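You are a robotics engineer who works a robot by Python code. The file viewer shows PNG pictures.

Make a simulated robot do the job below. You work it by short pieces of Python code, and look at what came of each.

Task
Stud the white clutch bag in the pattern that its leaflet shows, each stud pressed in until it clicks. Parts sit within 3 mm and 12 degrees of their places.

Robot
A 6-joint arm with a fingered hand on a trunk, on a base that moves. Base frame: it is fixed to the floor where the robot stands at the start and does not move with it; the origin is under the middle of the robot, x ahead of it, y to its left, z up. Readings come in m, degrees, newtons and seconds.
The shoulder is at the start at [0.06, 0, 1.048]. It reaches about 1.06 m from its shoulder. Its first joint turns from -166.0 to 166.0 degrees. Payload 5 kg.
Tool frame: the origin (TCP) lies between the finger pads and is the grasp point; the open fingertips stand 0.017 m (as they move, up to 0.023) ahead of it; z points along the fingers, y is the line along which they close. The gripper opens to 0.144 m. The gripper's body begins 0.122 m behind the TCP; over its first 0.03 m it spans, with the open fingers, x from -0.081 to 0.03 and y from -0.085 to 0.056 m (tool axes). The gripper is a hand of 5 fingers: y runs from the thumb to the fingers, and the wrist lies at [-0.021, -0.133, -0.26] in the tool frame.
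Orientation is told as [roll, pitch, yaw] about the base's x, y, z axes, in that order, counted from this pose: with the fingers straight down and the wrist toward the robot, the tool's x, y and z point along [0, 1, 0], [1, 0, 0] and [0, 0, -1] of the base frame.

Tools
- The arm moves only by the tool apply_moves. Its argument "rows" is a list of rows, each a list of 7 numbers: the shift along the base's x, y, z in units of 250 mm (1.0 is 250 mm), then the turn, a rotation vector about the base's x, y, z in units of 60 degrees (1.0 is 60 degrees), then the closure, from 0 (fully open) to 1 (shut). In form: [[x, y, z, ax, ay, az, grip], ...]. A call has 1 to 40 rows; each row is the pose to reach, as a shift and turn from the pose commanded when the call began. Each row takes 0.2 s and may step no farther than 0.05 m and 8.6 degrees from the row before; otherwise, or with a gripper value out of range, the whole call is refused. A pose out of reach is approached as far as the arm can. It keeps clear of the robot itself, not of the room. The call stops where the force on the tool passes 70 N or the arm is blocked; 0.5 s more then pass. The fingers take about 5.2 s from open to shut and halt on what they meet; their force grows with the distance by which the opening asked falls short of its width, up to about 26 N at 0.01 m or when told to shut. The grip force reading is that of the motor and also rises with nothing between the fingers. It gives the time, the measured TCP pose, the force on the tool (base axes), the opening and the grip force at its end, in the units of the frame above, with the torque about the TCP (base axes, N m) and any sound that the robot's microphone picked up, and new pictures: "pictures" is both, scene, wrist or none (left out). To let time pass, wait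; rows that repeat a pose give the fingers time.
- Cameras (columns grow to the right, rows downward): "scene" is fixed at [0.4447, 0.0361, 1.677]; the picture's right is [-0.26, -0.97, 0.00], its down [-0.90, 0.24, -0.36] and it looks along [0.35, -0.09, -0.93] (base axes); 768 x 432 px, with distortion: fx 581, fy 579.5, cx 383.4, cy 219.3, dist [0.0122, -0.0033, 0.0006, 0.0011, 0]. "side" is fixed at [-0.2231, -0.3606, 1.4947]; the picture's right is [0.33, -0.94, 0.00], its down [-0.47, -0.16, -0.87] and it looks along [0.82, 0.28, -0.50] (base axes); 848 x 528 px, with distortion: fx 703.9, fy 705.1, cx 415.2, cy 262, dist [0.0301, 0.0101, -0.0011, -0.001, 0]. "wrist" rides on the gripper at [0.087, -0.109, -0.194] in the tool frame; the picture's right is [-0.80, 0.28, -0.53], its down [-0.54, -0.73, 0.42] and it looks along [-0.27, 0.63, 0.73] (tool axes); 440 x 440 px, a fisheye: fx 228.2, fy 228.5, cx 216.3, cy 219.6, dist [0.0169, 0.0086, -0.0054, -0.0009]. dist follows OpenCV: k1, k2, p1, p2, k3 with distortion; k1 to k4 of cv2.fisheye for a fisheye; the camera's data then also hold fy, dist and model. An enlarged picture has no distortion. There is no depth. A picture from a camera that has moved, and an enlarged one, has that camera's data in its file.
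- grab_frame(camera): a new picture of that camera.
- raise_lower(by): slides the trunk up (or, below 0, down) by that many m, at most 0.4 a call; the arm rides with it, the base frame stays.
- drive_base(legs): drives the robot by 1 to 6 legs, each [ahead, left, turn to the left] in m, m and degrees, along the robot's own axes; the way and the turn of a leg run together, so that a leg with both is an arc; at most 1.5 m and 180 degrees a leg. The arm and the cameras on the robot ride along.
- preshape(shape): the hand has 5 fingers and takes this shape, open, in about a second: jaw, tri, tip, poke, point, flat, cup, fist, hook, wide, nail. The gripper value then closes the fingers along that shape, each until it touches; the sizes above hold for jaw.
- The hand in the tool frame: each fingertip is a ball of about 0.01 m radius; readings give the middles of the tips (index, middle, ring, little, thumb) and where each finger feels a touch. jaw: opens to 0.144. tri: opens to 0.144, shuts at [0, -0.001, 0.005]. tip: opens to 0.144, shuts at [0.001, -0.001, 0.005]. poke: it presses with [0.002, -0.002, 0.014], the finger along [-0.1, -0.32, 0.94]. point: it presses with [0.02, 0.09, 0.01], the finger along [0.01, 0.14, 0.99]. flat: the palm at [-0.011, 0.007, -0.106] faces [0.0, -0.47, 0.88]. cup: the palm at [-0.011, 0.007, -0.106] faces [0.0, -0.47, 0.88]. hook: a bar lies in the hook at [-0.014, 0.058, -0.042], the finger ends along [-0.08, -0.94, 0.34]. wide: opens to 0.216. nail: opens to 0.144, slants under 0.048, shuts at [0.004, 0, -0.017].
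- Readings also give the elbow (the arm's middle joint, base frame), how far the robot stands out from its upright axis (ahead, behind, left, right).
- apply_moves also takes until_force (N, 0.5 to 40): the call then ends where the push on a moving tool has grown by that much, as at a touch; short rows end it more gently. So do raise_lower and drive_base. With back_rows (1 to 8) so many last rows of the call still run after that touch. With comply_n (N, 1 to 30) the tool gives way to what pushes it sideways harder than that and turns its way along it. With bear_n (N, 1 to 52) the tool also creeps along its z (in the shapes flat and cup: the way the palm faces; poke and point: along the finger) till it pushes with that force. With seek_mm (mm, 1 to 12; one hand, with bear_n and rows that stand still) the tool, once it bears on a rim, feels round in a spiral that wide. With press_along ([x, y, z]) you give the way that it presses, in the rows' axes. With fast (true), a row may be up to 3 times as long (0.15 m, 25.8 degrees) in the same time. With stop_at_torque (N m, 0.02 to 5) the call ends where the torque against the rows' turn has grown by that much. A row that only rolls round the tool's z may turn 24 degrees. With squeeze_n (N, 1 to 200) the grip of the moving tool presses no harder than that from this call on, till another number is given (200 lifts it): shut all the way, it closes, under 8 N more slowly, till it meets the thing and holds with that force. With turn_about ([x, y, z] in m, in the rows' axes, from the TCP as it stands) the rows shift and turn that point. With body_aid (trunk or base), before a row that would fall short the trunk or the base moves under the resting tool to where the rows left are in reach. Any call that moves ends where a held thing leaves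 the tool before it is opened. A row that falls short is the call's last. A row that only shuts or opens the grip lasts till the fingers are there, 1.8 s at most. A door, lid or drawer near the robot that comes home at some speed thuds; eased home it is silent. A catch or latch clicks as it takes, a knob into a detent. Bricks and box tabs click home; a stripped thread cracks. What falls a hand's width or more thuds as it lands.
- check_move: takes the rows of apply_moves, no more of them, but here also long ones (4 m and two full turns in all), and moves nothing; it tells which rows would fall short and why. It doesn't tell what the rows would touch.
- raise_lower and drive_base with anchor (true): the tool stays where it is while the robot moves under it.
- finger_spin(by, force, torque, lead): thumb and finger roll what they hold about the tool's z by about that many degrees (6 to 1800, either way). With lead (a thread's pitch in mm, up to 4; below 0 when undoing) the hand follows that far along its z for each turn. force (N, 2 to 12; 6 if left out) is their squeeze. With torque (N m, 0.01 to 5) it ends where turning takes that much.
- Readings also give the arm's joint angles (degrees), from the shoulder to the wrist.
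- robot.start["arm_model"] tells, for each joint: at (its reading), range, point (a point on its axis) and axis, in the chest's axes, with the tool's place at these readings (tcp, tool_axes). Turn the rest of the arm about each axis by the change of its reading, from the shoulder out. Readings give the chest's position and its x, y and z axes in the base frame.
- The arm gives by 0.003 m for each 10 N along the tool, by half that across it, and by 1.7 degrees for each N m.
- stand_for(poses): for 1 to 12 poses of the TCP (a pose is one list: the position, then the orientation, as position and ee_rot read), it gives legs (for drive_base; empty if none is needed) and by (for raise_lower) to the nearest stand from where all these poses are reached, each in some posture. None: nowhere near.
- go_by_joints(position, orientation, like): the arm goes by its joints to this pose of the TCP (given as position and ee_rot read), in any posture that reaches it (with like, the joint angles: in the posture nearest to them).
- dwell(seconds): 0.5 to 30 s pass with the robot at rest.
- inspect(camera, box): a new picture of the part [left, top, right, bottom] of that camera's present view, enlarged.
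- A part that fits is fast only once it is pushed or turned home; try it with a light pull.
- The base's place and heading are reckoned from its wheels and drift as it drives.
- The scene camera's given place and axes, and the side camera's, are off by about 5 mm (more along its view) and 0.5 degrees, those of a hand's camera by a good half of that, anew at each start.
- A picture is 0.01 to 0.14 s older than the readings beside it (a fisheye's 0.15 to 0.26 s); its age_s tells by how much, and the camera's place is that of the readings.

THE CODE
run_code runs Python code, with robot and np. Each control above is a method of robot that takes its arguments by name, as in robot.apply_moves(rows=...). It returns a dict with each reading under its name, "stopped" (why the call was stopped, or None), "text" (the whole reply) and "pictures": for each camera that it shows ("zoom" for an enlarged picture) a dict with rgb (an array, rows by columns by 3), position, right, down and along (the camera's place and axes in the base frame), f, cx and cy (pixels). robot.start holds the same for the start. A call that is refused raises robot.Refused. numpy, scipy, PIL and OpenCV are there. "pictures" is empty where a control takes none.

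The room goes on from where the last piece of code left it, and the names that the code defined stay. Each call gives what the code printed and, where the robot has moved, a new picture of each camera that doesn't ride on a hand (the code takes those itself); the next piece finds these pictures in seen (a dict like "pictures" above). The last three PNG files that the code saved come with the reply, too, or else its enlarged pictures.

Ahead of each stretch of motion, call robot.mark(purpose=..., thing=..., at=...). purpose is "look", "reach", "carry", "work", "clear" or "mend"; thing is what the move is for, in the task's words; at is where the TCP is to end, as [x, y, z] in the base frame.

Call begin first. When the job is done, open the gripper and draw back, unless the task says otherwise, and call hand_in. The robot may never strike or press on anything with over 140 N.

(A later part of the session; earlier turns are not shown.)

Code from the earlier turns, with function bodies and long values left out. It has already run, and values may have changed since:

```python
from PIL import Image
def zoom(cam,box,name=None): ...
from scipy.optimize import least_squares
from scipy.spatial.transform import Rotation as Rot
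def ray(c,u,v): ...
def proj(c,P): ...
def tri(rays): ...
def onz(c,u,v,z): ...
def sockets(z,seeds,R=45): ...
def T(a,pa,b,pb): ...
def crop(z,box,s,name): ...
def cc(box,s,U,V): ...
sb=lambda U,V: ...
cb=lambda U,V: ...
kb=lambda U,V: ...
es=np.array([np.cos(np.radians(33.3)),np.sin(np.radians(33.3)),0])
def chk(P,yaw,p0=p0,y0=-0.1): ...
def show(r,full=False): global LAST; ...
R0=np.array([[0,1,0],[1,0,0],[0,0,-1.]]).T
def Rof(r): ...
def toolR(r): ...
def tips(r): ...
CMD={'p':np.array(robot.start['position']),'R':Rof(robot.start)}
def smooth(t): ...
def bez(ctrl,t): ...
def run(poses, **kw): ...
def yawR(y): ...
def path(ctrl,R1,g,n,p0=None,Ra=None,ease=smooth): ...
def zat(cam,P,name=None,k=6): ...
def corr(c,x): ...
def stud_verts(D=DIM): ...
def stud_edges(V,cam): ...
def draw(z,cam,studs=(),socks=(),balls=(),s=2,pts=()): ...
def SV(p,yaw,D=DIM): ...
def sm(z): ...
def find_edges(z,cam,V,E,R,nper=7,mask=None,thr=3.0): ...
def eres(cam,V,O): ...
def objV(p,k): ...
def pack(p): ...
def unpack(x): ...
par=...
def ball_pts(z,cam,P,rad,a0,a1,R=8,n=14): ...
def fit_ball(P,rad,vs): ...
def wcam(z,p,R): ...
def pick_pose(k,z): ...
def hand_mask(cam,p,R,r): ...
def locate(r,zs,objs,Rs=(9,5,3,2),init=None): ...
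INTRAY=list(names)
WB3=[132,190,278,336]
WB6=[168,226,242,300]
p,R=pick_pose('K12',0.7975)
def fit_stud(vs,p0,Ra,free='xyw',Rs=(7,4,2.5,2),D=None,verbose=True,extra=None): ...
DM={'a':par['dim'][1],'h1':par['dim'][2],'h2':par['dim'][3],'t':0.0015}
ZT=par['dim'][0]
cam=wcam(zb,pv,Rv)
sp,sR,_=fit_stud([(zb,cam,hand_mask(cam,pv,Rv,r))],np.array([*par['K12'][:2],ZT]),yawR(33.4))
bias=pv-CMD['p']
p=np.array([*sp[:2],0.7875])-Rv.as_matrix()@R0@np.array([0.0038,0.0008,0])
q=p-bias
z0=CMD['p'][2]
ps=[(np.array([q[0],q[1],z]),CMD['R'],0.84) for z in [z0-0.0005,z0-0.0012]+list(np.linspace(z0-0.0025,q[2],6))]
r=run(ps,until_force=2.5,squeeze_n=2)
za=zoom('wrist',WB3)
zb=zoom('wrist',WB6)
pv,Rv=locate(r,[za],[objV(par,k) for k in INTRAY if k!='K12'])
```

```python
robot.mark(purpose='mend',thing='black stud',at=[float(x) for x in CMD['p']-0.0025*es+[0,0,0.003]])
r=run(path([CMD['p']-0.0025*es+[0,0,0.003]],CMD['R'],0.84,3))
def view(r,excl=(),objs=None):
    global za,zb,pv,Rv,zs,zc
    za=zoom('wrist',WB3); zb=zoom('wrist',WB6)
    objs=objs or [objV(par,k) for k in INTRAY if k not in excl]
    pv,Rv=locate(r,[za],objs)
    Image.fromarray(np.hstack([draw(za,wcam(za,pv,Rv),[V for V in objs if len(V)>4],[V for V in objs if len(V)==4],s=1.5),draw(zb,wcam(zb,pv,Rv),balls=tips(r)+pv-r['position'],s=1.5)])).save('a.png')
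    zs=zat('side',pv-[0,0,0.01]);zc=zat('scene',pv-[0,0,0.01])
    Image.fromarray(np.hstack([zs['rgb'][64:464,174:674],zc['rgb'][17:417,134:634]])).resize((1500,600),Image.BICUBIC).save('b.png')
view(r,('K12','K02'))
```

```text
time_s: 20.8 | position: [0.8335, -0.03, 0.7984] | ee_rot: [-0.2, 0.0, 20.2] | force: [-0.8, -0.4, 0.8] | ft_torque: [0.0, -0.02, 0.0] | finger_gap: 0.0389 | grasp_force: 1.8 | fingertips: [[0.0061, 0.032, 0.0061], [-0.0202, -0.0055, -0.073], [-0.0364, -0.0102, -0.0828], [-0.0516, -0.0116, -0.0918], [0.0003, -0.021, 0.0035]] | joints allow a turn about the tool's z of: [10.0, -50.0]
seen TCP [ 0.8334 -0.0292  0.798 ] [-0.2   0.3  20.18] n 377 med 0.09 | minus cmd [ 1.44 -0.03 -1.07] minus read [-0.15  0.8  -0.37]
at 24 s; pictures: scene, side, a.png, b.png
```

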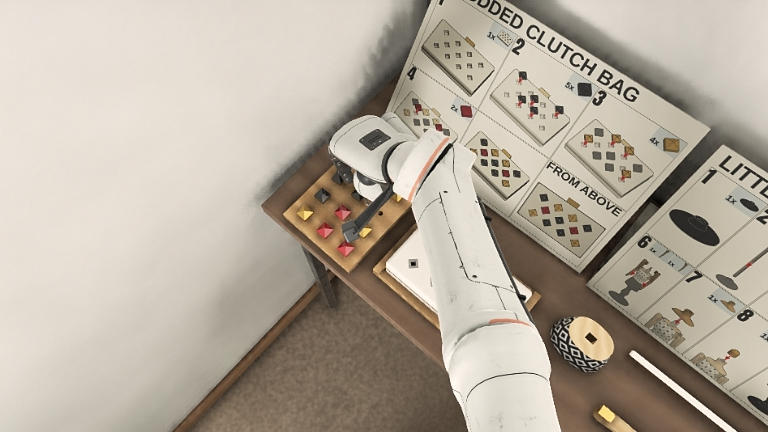

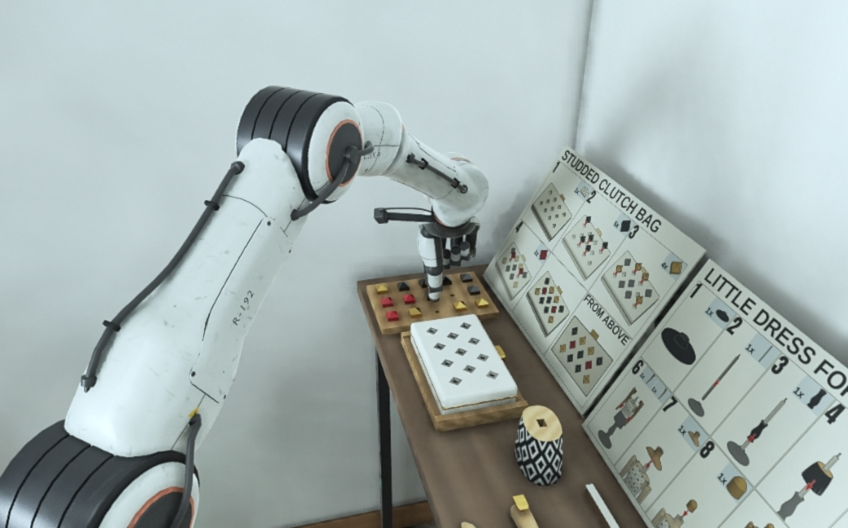

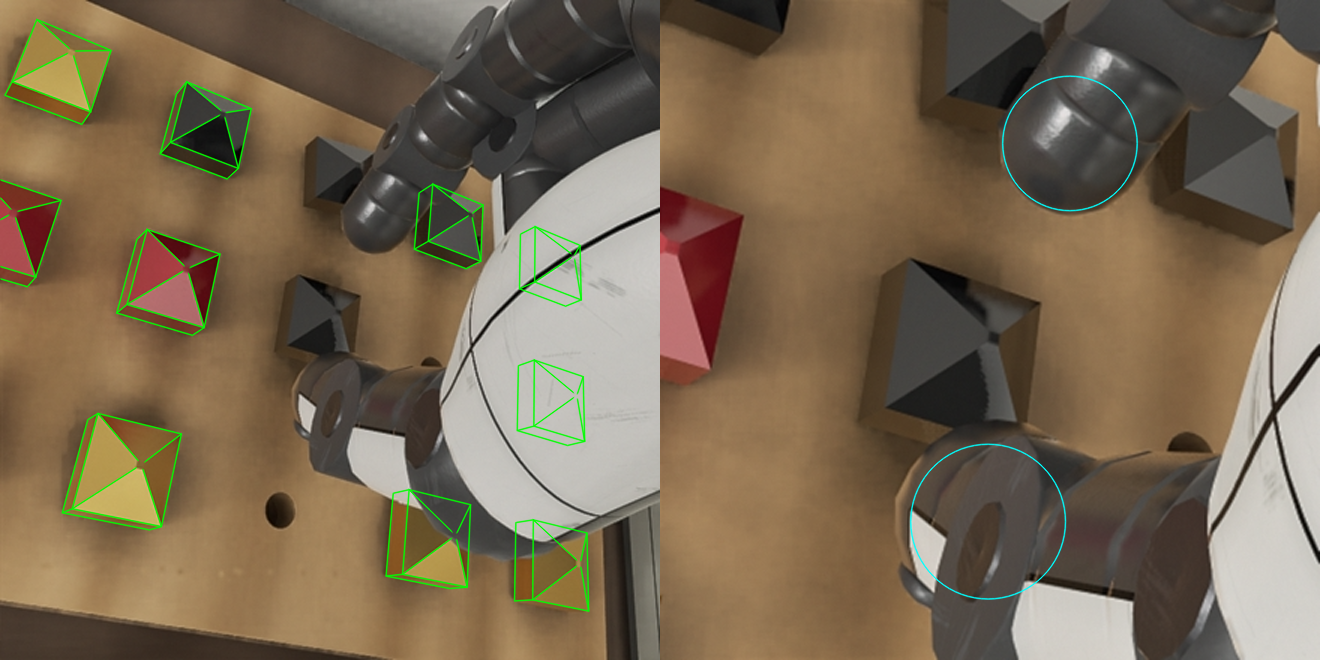

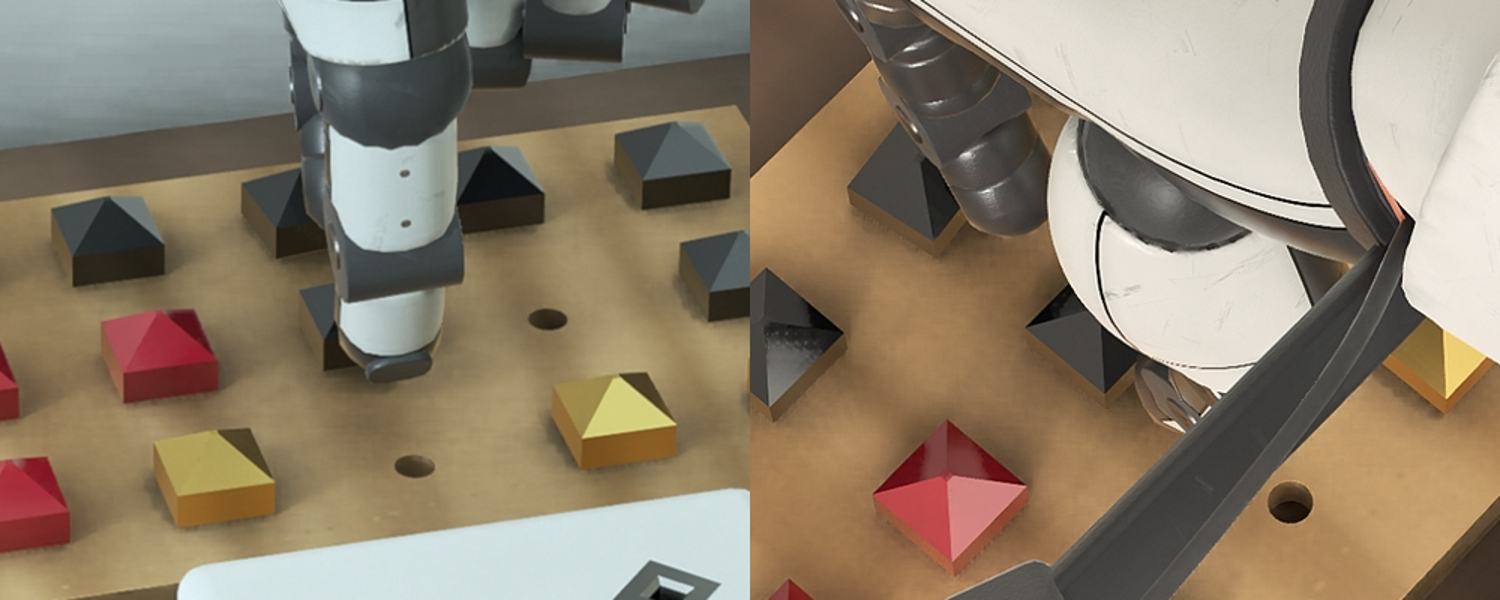

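```python
R=yawR(33.4); p=np.array([*sp[:2],0.825])-R.as_matrix()@R0@np.array([-0.002,-0.0003,0])
robot.mark(purpose='mend',thing='black stud',at=[float(x) for x in p])
r=run(path([CMD['p']+[0,0,0.02],p],R,0.78,5))
r=show(robot.preshape(shape='tri'))
```

```text
time_s: 25.8 | position: [0.8337, -0.0222, 0.8261] | ee_rot: [0.1, 0.2, 33.4] | force: [-0.7, 0.6, 0.2] | ft_torque: [-0.01, 0.02, -0.01] | finger_gap: 0.0447 | grasp_force: 1.6 | fingertips: [[0.0051, 0.035, 0.0061], [-0.0182, -0.0056, -0.073], [-0.0364, -0.0102, -0.0828], [-0.0516, -0.0116, -0.0918], [0.0003, -0.0242, 0.0038]] | joints allow a turn about the tool's z of: [20.0, -30.0]
time_s: 26.9 | position: [0.8338, -0.0223, 0.8259] | ee_rot: [0.2, 0.2, 33.4] | force: [0.6, -0.5, -0.1] | ft_torque: [0.01, -0.02, 0.05] | finger_gap: 0.1327 | grasp_force: 0.1 | fingertips: [[0.0147, 0.0818, 0.0049], [-0.0149, 0.0738, 0.0061], [-0.0372, -0.0103, -0.079], [-0.0531, -0.0117, -0.0884], [-0.0001, -0.0801, 0.0027]]
at 27 s; pictures: scene, side
```

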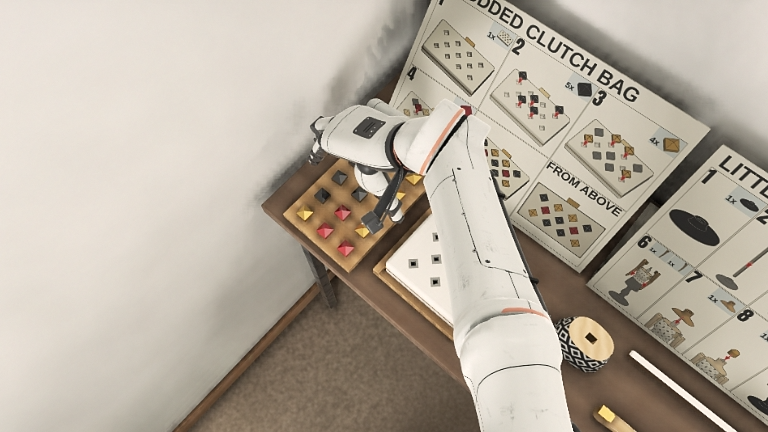

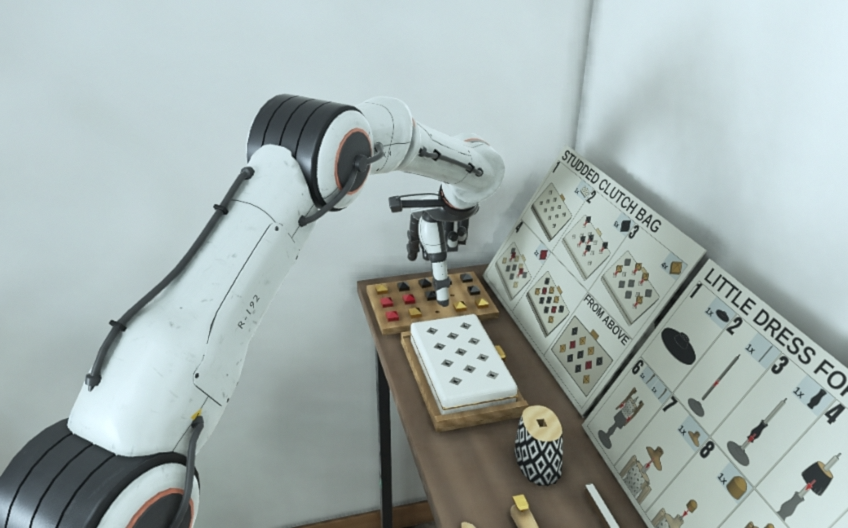

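```python
R=yawR(33.4); p=np.array([*sp[:2],0.809])-R.as_matrix()@R0@np.array([0.0,0.0,0])
robot.mark(purpose='reach',thing='black stud',at=[float(p[0]),float(p[1]),0.7895])
r=run(path([p],R,0.82,16),squeeze_n=8)
view(r,('K12','K02'))
```

```text
time_s: 32.7 | position: [0.8361, -0.0234, 0.8101] | ee_rot: [0.2, 0.2, 33.3] | force: [0.8, 0.5, -0.6] | ft_torque: [-0.01, 0.02, -0.02] | finger_gap: 0.0261 | grasp_force: 0.1 | fingertips: [[0.0134, 0.0228, 0.0059], [-0.0116, 0.0232, 0.0059], [-0.0381, -0.0094, -0.0777], [-0.0535, -0.0111, -0.0877], [-0.0007, -0.0243, 0.0039]] | joints allow a turn about the tool's z of: [20.0, -30.0]
seen TCP [ 0.8343 -0.0227  0.809 ] [ 0.19  0.25 33.23] n 411 med 0.07 | minus cmd [0.35 0.45 0.01] minus read [-1.85  0.74 -1.09]
at 33 s; pictures: scene, side, a.png, b.png
```

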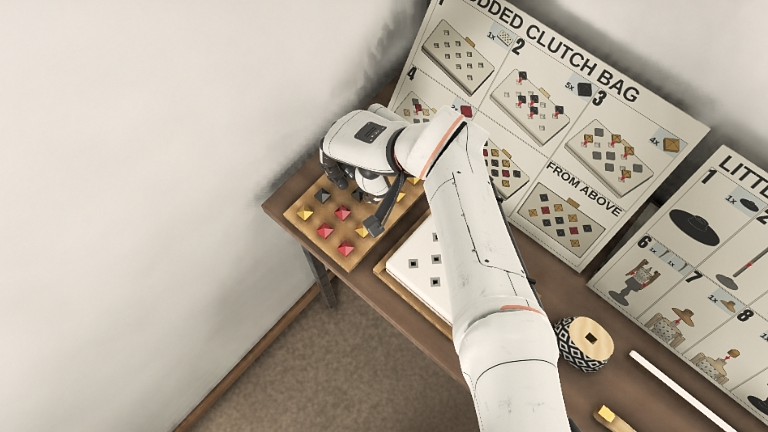

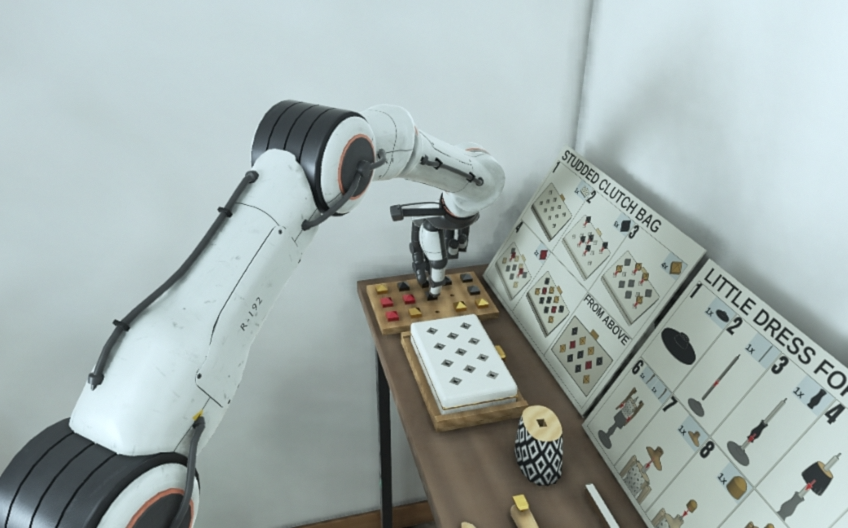

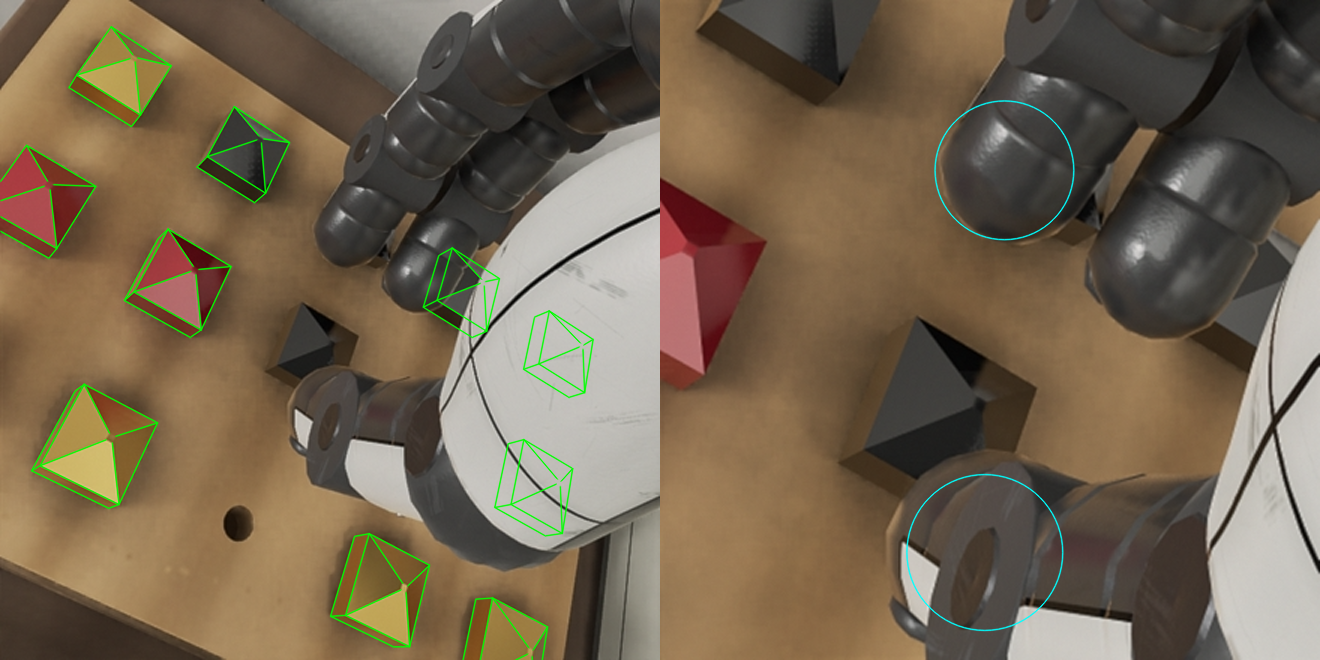

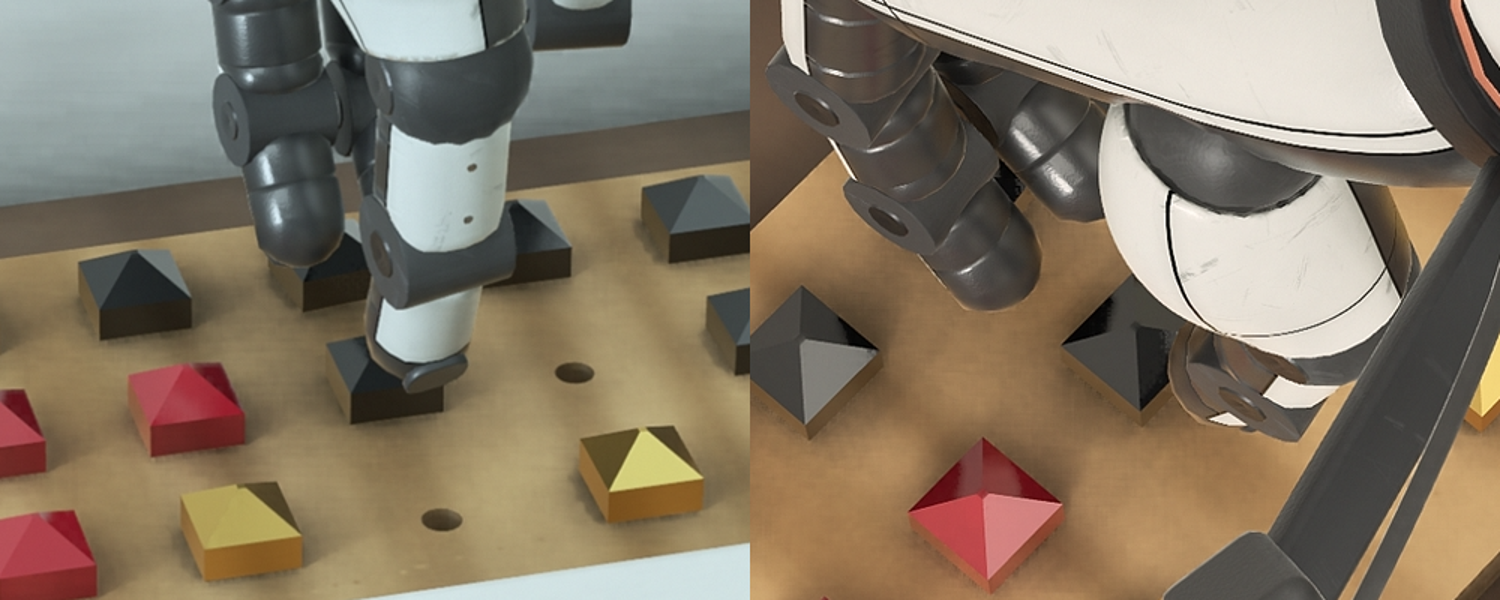

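```python
def hand_mask(cam,p,R,r):
    Rt=R.as_matrix()@R0; t=np.array(r['fingertips'])
    caps=[(t[0],t[0]+[0,0.03,-0.04],0.0112),(t[1],t[1]+[0,0.03,-0.04],0.0112),(t[4],t[4]+[0,-0.012,-0.022],0.0132),(t[4]+[0,-0.012,-0.022],np.array([0,-0.04,-0.07]),0.015),(np.array([0,-0.04,-0.085]),np.array([0,-0.04,-0.14]),0.024)]
    C=np.vstack([np.c_[p+(Rt@np.linspace(a,b,12).T).T,np.full(12,rad)] for a,b,rad in caps])
    def m(P,uv):
        d=cam['position']-P; d/=np.linalg.norm(d); v=C[:,:3]-P
        return bool(np.any((np.linalg.norm(np.cross(v,d),axis=1)<C[:,3])&(v@d>-0.002)))
    return m
def tips(r):
    t=np.array(r['fingertips']); return np.array(r['position'])+(toolR(r)@t[[0,1,4]].T).T
cam=wcam(zb,pv,Rv)
sp,sR,_=fit_stud([(zb,cam,hand_mask(cam,pv,Rv,r))],sp,sR)
GOFF=np.array([0.0005,0.0005,0])
bias=pv-CMD['p']
p=np.array([*sp[:2],0.7875])-Rv.as_matrix()@R0@GOFF; print(p,pv)
q=p-bias
ps=[(np.array([q[0],q[1],z]),CMD['R'],0.82) for z in [0.805,0.800,0.796,0.793,0.7915,0.7903,0.7893,0.7883,0.7873]]
r=run(ps,until_force=2.5)
view(r,('K12','K02'))
```

```text
stud [ 0.8339 -0.0231  0.7745] [ 0.   0.  33.4] n [68] med 0.1 inl 62
[ 0.83380547 -0.02378716  0.78750054] [ 0.83425033 -0.0226599   0.8090108 ]
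time_s: 34.6 | position: [0.8335, -0.0234, 0.7905] | ee_rot: [0.2, 0.2, 33.3] | force: [0.0, -1.3, 0.8] | ft_torque: [0.0, 0.02, 0.0] | finger_gap: 0.0261 | grasp_force: 0.1 | fingertips: [[0.0134, 0.0228, 0.0059], [-0.0116, 0.0232, 0.0059], [-0.0381, -0.0094, -0.0777], [-0.0535, -0.0111, -0.0877], [-0.0007, -0.0243, 0.0039]] | touch: [-, -, -, -, [0.0041, -0.0278, 0.0183]] | joints allow a turn about the tool's z of: [20.0, -30.0] | stopped in row 7: the force on the tool changed by as much as was asked; the commanded pose now lies on the row's line, as far along as the tool got
seen TCP [ 0.8339 -0.0237  0.7909] [ 0.17  0.28 33.21] n 430 med 0.07 | minus cmd [ 0.4 -0.3  0.4] minus read [ 0.4 -0.3  0.4]
at 35 s; pictures: scene, side, a.png, b.png
```

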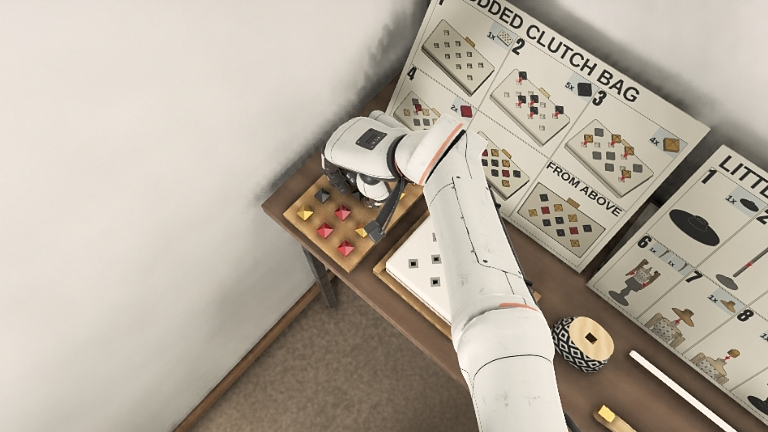

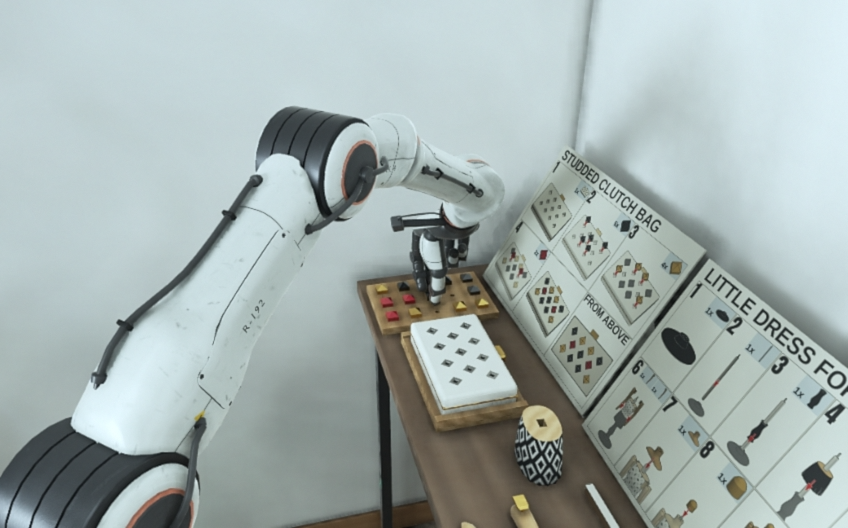

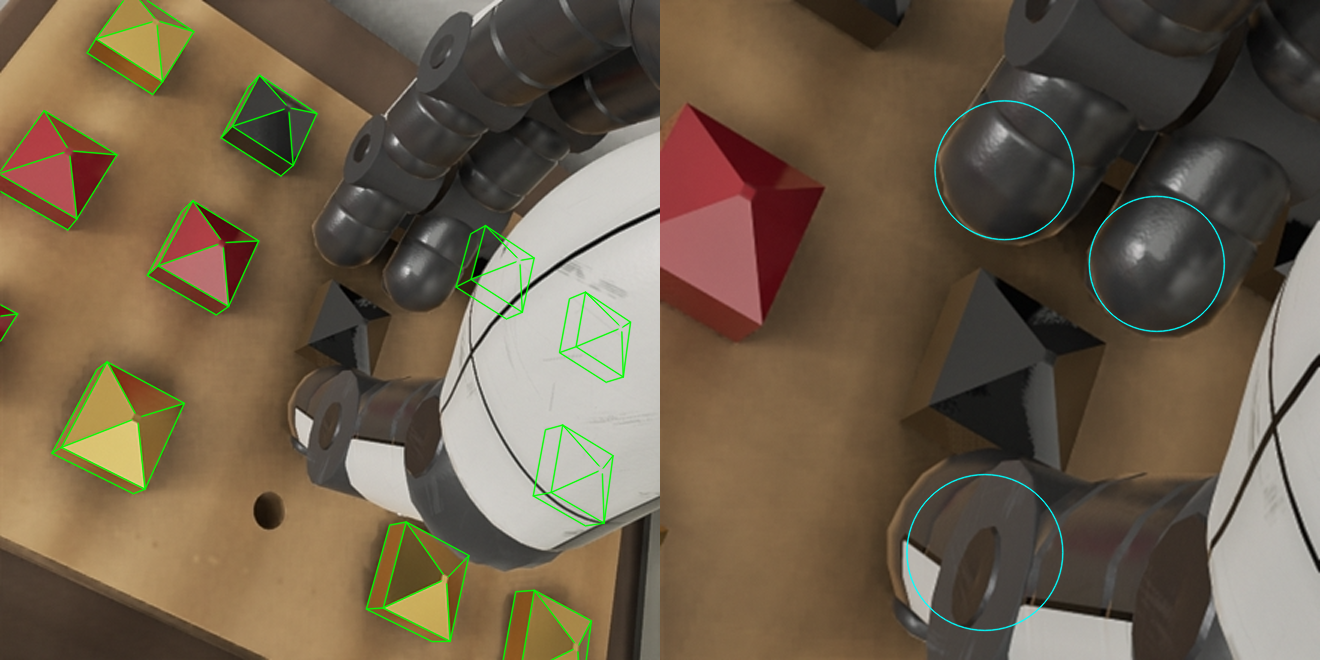

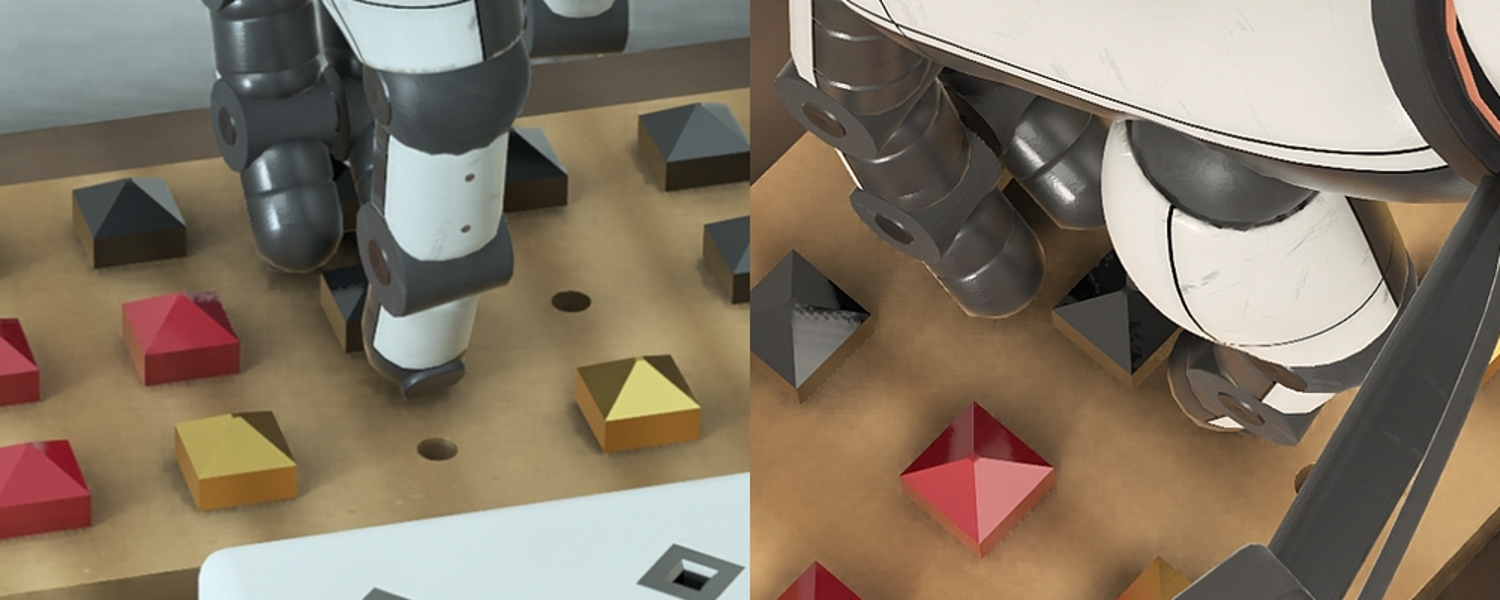

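```python
r=run([(CMD['p'],CMD['R'],1.0)],squeeze_n=8)
view(r,('K12','K02'))
def held(r,p0,Ra,free='xyzuvw',Rs=(7,4,2.5,2),use='wsc'):
    vs=[]
    for n,z,cam in [('w',zb,wcam(zb,pv,Rv)),('s',zs,corr(zs,par['side'])),('c',zc,corr(zc,par['scene']))]:
        if n in use: vs.append((z,cam,hand_mask(cam,pv,Rv,r)))
    p,R,n=fit_stud(vs,p0,Ra,free,Rs)
    print(' in tool',((Rv.as_matrix()@R0).T@(p-pv)*1000).round(2),(Rv.inv()*R).as_euler('xyz',degrees=True).round(1))
    return p,R
sp,sR=held(r,sp,sR)
```

```text
time_s: 35.9 | position: [0.8334, -0.0235, 0.7908] | ee_rot: [0.2, 0.2, 33.3] | force: [0.2, 0.1, 0.9] | mean force: [-0.1, -0.01, 1.11] | ft_torque: [-0.01, 0.0, -0.01] | finger_gap: 0.0125 | grasp_force: 4.7 | fingertips: [[0.0133, 0.0148, 0.0061], [-0.0116, 0.0157, 0.0059], [-0.0349, -0.0102, -0.0841], [-0.052, -0.0102, -0.0922], [0.0004, -0.0184, 0.0038]] | touch: [[0.011, 0.0086, 0.0098], [-0.0094, 0.0079, 0.0094], -, -, [0.0009, -0.0118, 0.0099]] | joints allow a turn about the tool's z of: [20.0, -30.0]
seen TCP [ 0.8338 -0.0237  0.7912] [ 0.18  0.24 33.21] n 424 med 0.07 | minus cmd [ 0.27 -0.33  0.68] minus read [ 0.37 -0.23  0.38]
stud [ 0.8322 -0.0242  0.7746] [-0.2 -0.1 34. ] n [41, 16, 35] med 0.09 inl 90
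 in tool [ 0.38 -1.5  16.58] [-0.4 -0.3  0.8]
at 36 s; pictures: scene, side, a.png, b.png
```

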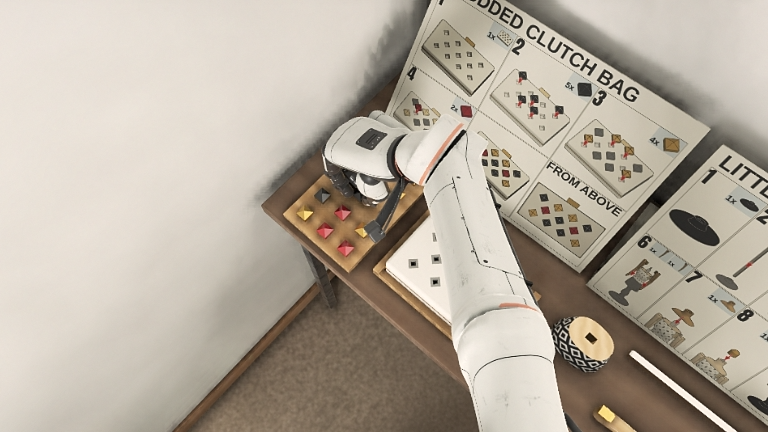

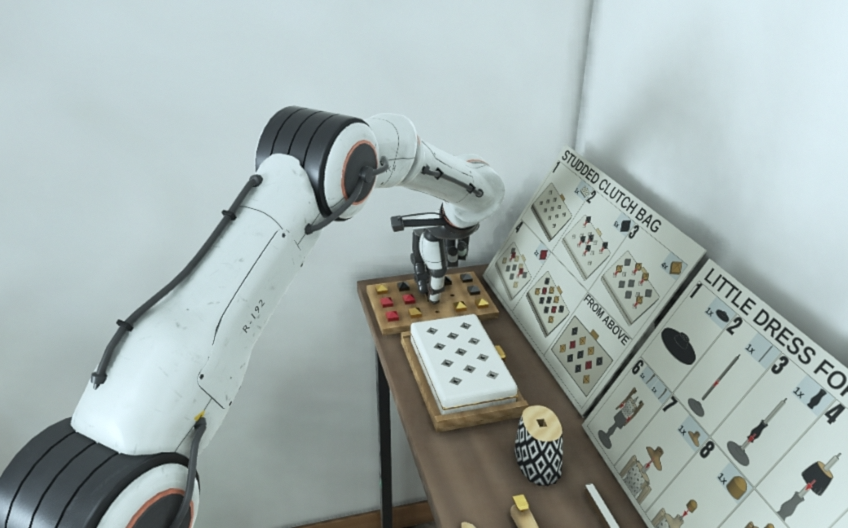

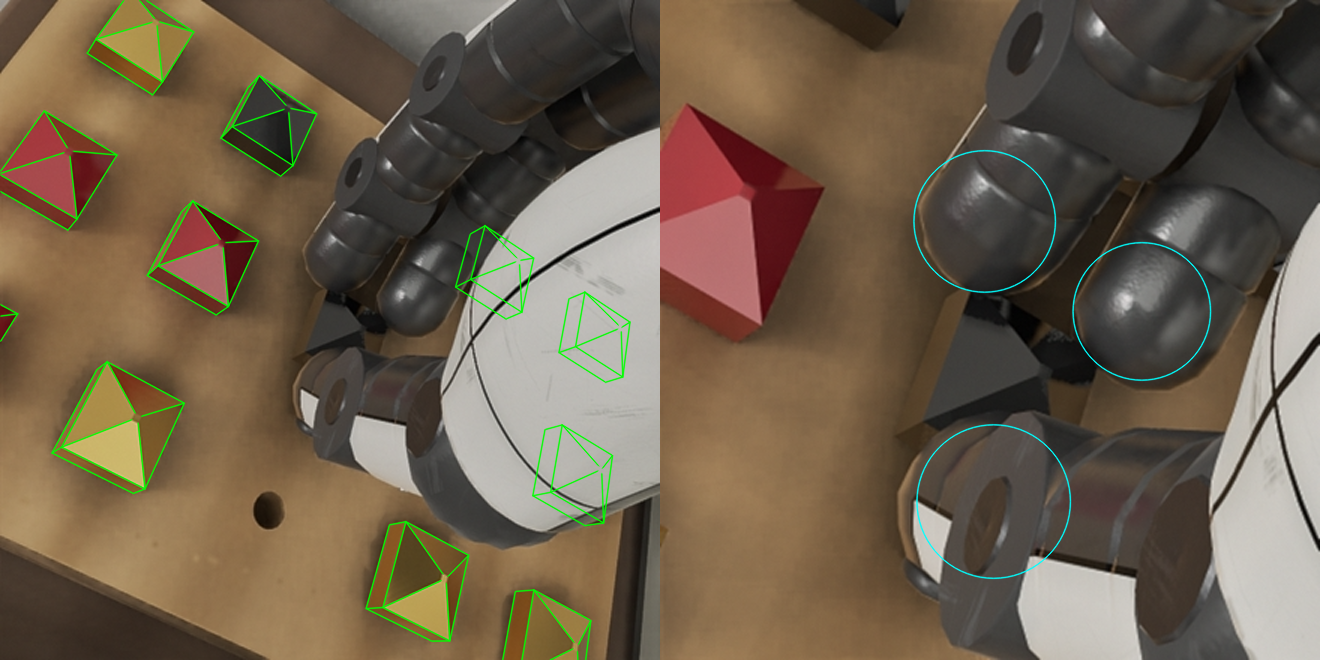

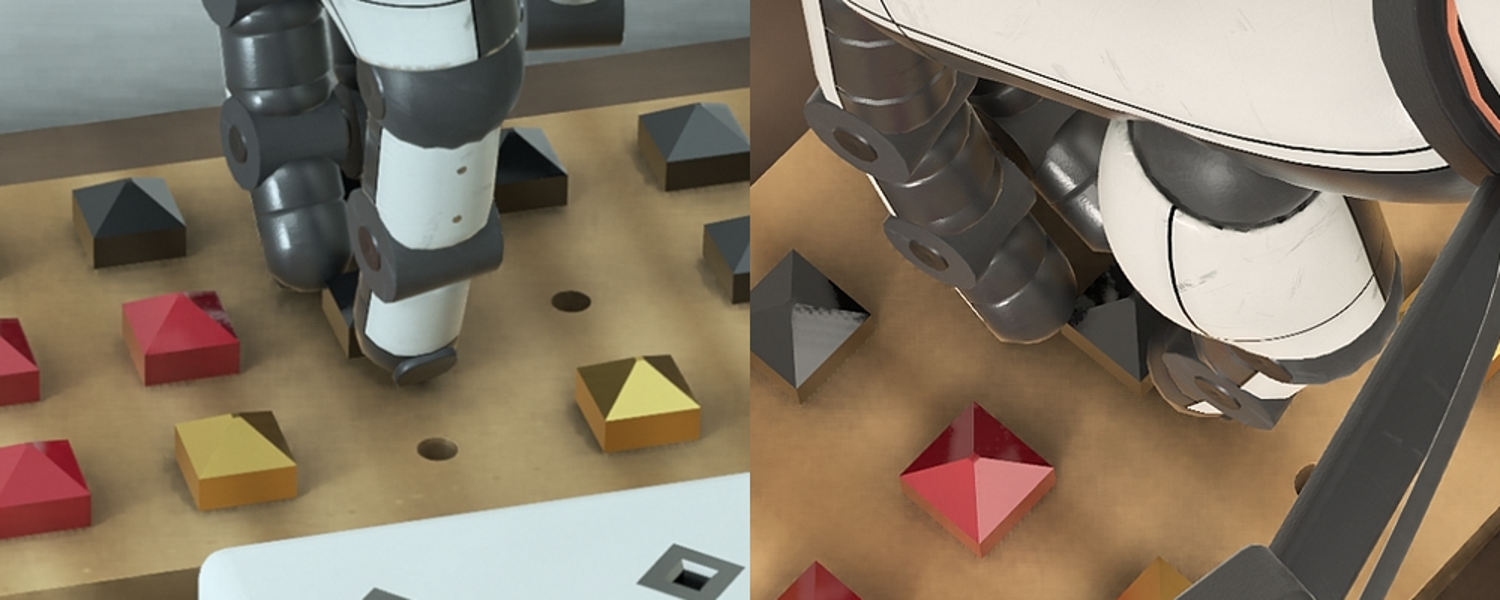

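```python
robot.mark(purpose='carry',thing='black stud',at=[0.607,-0.194,0.83])
r=run(path([CMD['p']+[0,0,0.007]],CMD['R'],1.0,3))
view(r,('K12','K02'))
sp,sR=held(r,sp+[0,0,0.0065],sR)
```

```text
time_s: 37.0 | position: [0.8352, -0.024, 0.7988] | ee_rot: [0.2, 0.2, 33.4] | force: [-0.8, 0.1, 0.3] | ft_torque: [-0.01, 0.01, -0.01] | finger_gap: 0.0101 | grasp_force: 5.4 | fingertips: [[0.0116, 0.0113, 0.0038], [-0.0114, 0.0116, 0.0048], [-0.0344, -0.0075, -0.0868], [-0.0525, -0.0091, -0.0948], [0.0011, -0.0125, 0.0032]] | touch: [-, [-0.0059, 0.0068, 0.0164], -, -, -] | joints allow a turn about the tool's z of: [20.0, -30.0]
seen TCP [ 0.8346 -0.0232  0.7971] [ 0.19  0.26 33.25] n 422 med 0.08 | minus cmd [ 1.05  0.22 -0.45] minus read [-0.65  0.82 -1.75]
stud [ 0.8323 -0.0231  0.7811] [ 2.9 -0.7 28.5] n [15, 11, 12] med 0.1 inl 32
 in tool [ 1.25 -1.82 15.97] [ 2.7 -0.9 -4.7]
at 37 s; pictures: scene, side, a.png, b.png
```

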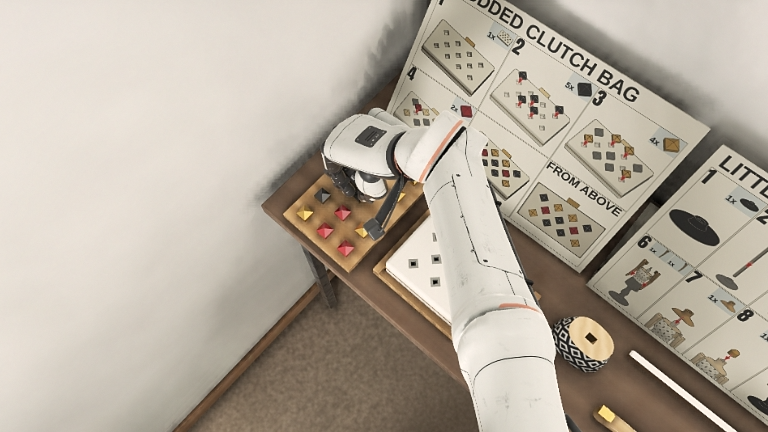

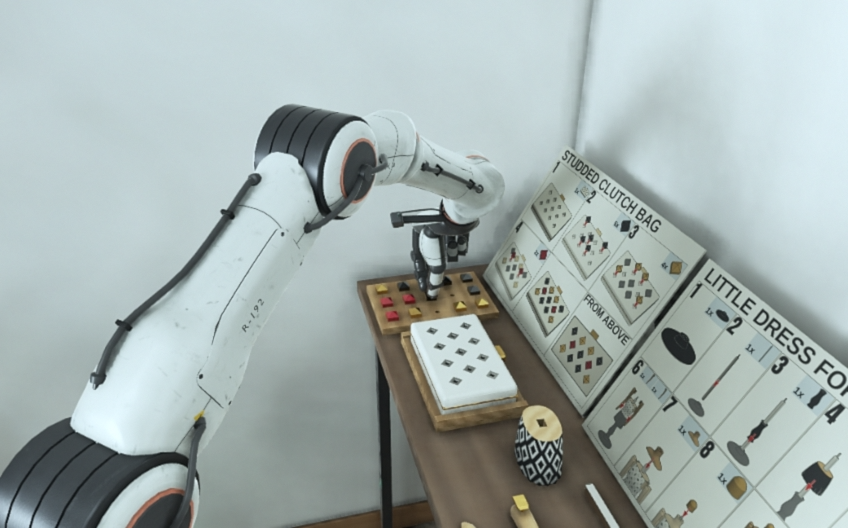

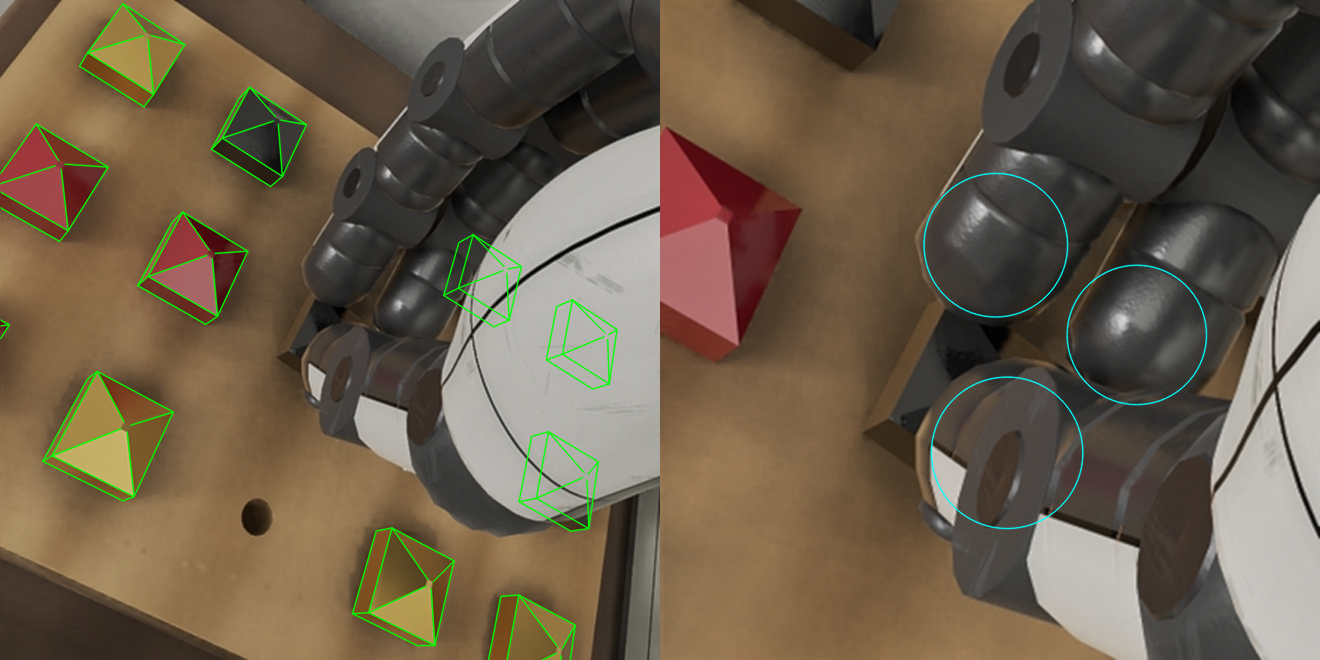

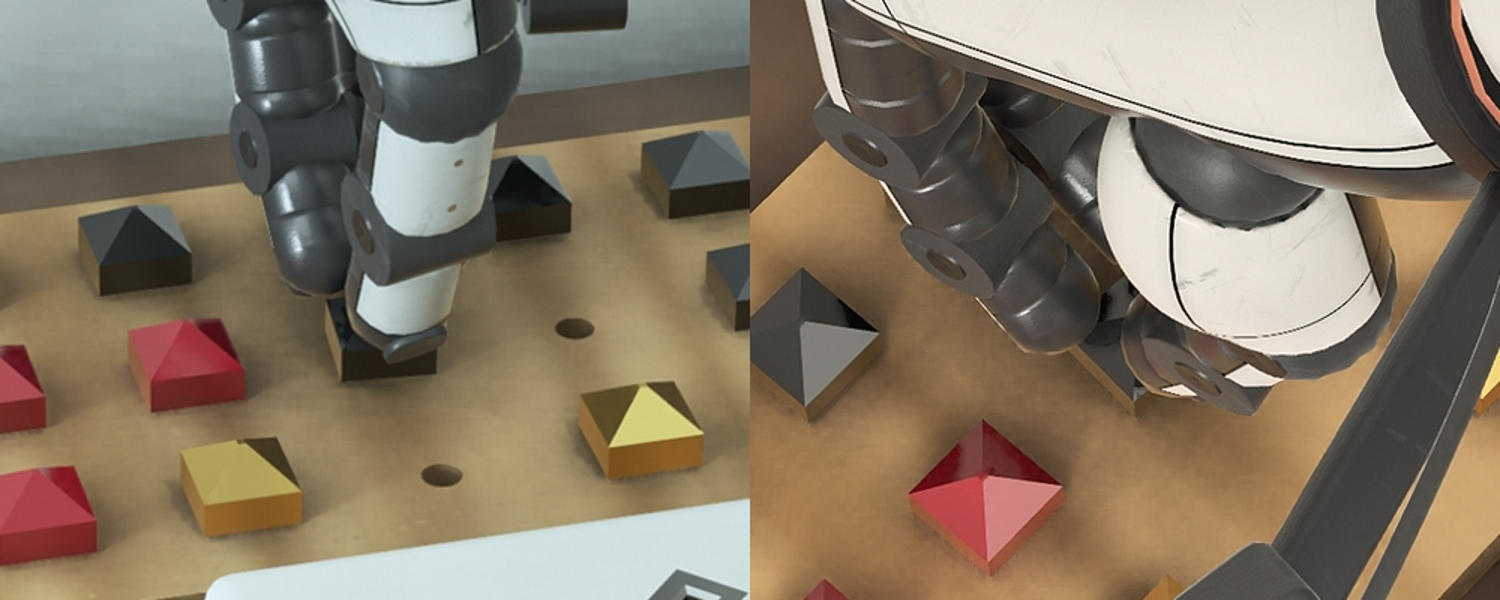

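```python
sp=np.array([0.8322,-0.0242,ZT]); sR=yawR(33.4)
sp,sR=held(r,sp,sR,'xyw')
p=CMD['p'].copy(); p[2]=0.820
robot.mark(purpose='mend',thing='black stud',at=[float(x) for x in p])
r=run(path([p],CMD['R'],0.80,4))
r=show(robot.preshape(shape='nail'))
p[2]=0.810
robot.mark(purpose='reach',thing='black stud',at=[float(p[0]),float(p[1]),0.776])
r=run(path([p],CMD['R'],0.79,16),squeeze_n=5)
view(r,('K12','K02'))
```

```text
stud [ 0.8325 -0.0228  0.7745] [ 0.   0.  28.2] n [27, 35, 25] med 0.09 inl 85
 in tool [ 1.34 -1.44 22.58] [-0.2 -0.3 -5. ]
time_s: 38.2 | position: [0.8359, -0.0246, 0.8207] | ee_rot: [0.2, 0.2, 33.3] | force: [0.6, 1.0, 0.3] | ft_torque: [0.04, -0.04, -0.01] | finger_gap: 0.0289 | grasp_force: 0.2 | fingertips: [[0.0131, 0.0244, 0.0062], [-0.0125, 0.0234, 0.0049], [-0.0355, -0.0101, -0.0794], [-0.0517, -0.0109, -0.0877], [0.0003, -0.0258, 0.0043]] | joints allow a turn about the tool's z of: [20.0, -30.0]
time_s: 39.1 | position: [0.8358, -0.0246, 0.8202] | ee_rot: [0.2, 0.2, 33.3] | force: [0.2, -0.5, -0.5] | ft_torque: [0.0, 0.0, 0.01] | finger_gap: 0.1318 | grasp_force: 0.1 | fingertips: [[0.0017, 0.0813, 0.0043], [-0.0128, -0.0058, -0.0606], [-0.0355, -0.0101, -0.0794], [-0.0508, -0.0118, -0.0872], [-0.0004, -0.0824, 0.0029]]
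time_s: 44.4 | position: [0.8348, -0.0238, 0.8106] | ee_rot: [0.2, 0.2, 33.4] | force: [-0.3, 0.3, 0.5] | ft_torque: [0.0, 0.0, 0.0] | finger_gap: 0.0301 | grasp_force: 0.1 | fingertips: [[0.0026, 0.0247, -0.0159], [-0.0121, -0.0053, -0.0674], [-0.0347, -0.0107, -0.0786], [-0.0512, -0.0123, -0.0876], [0.0028, -0.026, -0.0177]] | joints allow a turn about the tool's z of: [20.0, -30.0]
seen TCP [ 0.834  -0.0234  0.811 ] [ 0.16  0.24 33.22] n 387 med 0.08 | minus cmd [ 0.48 -0.01  0.96] minus read [-0.82  0.39  0.36]
at 44 s; pictures: scene, side, a.png, b.png
```

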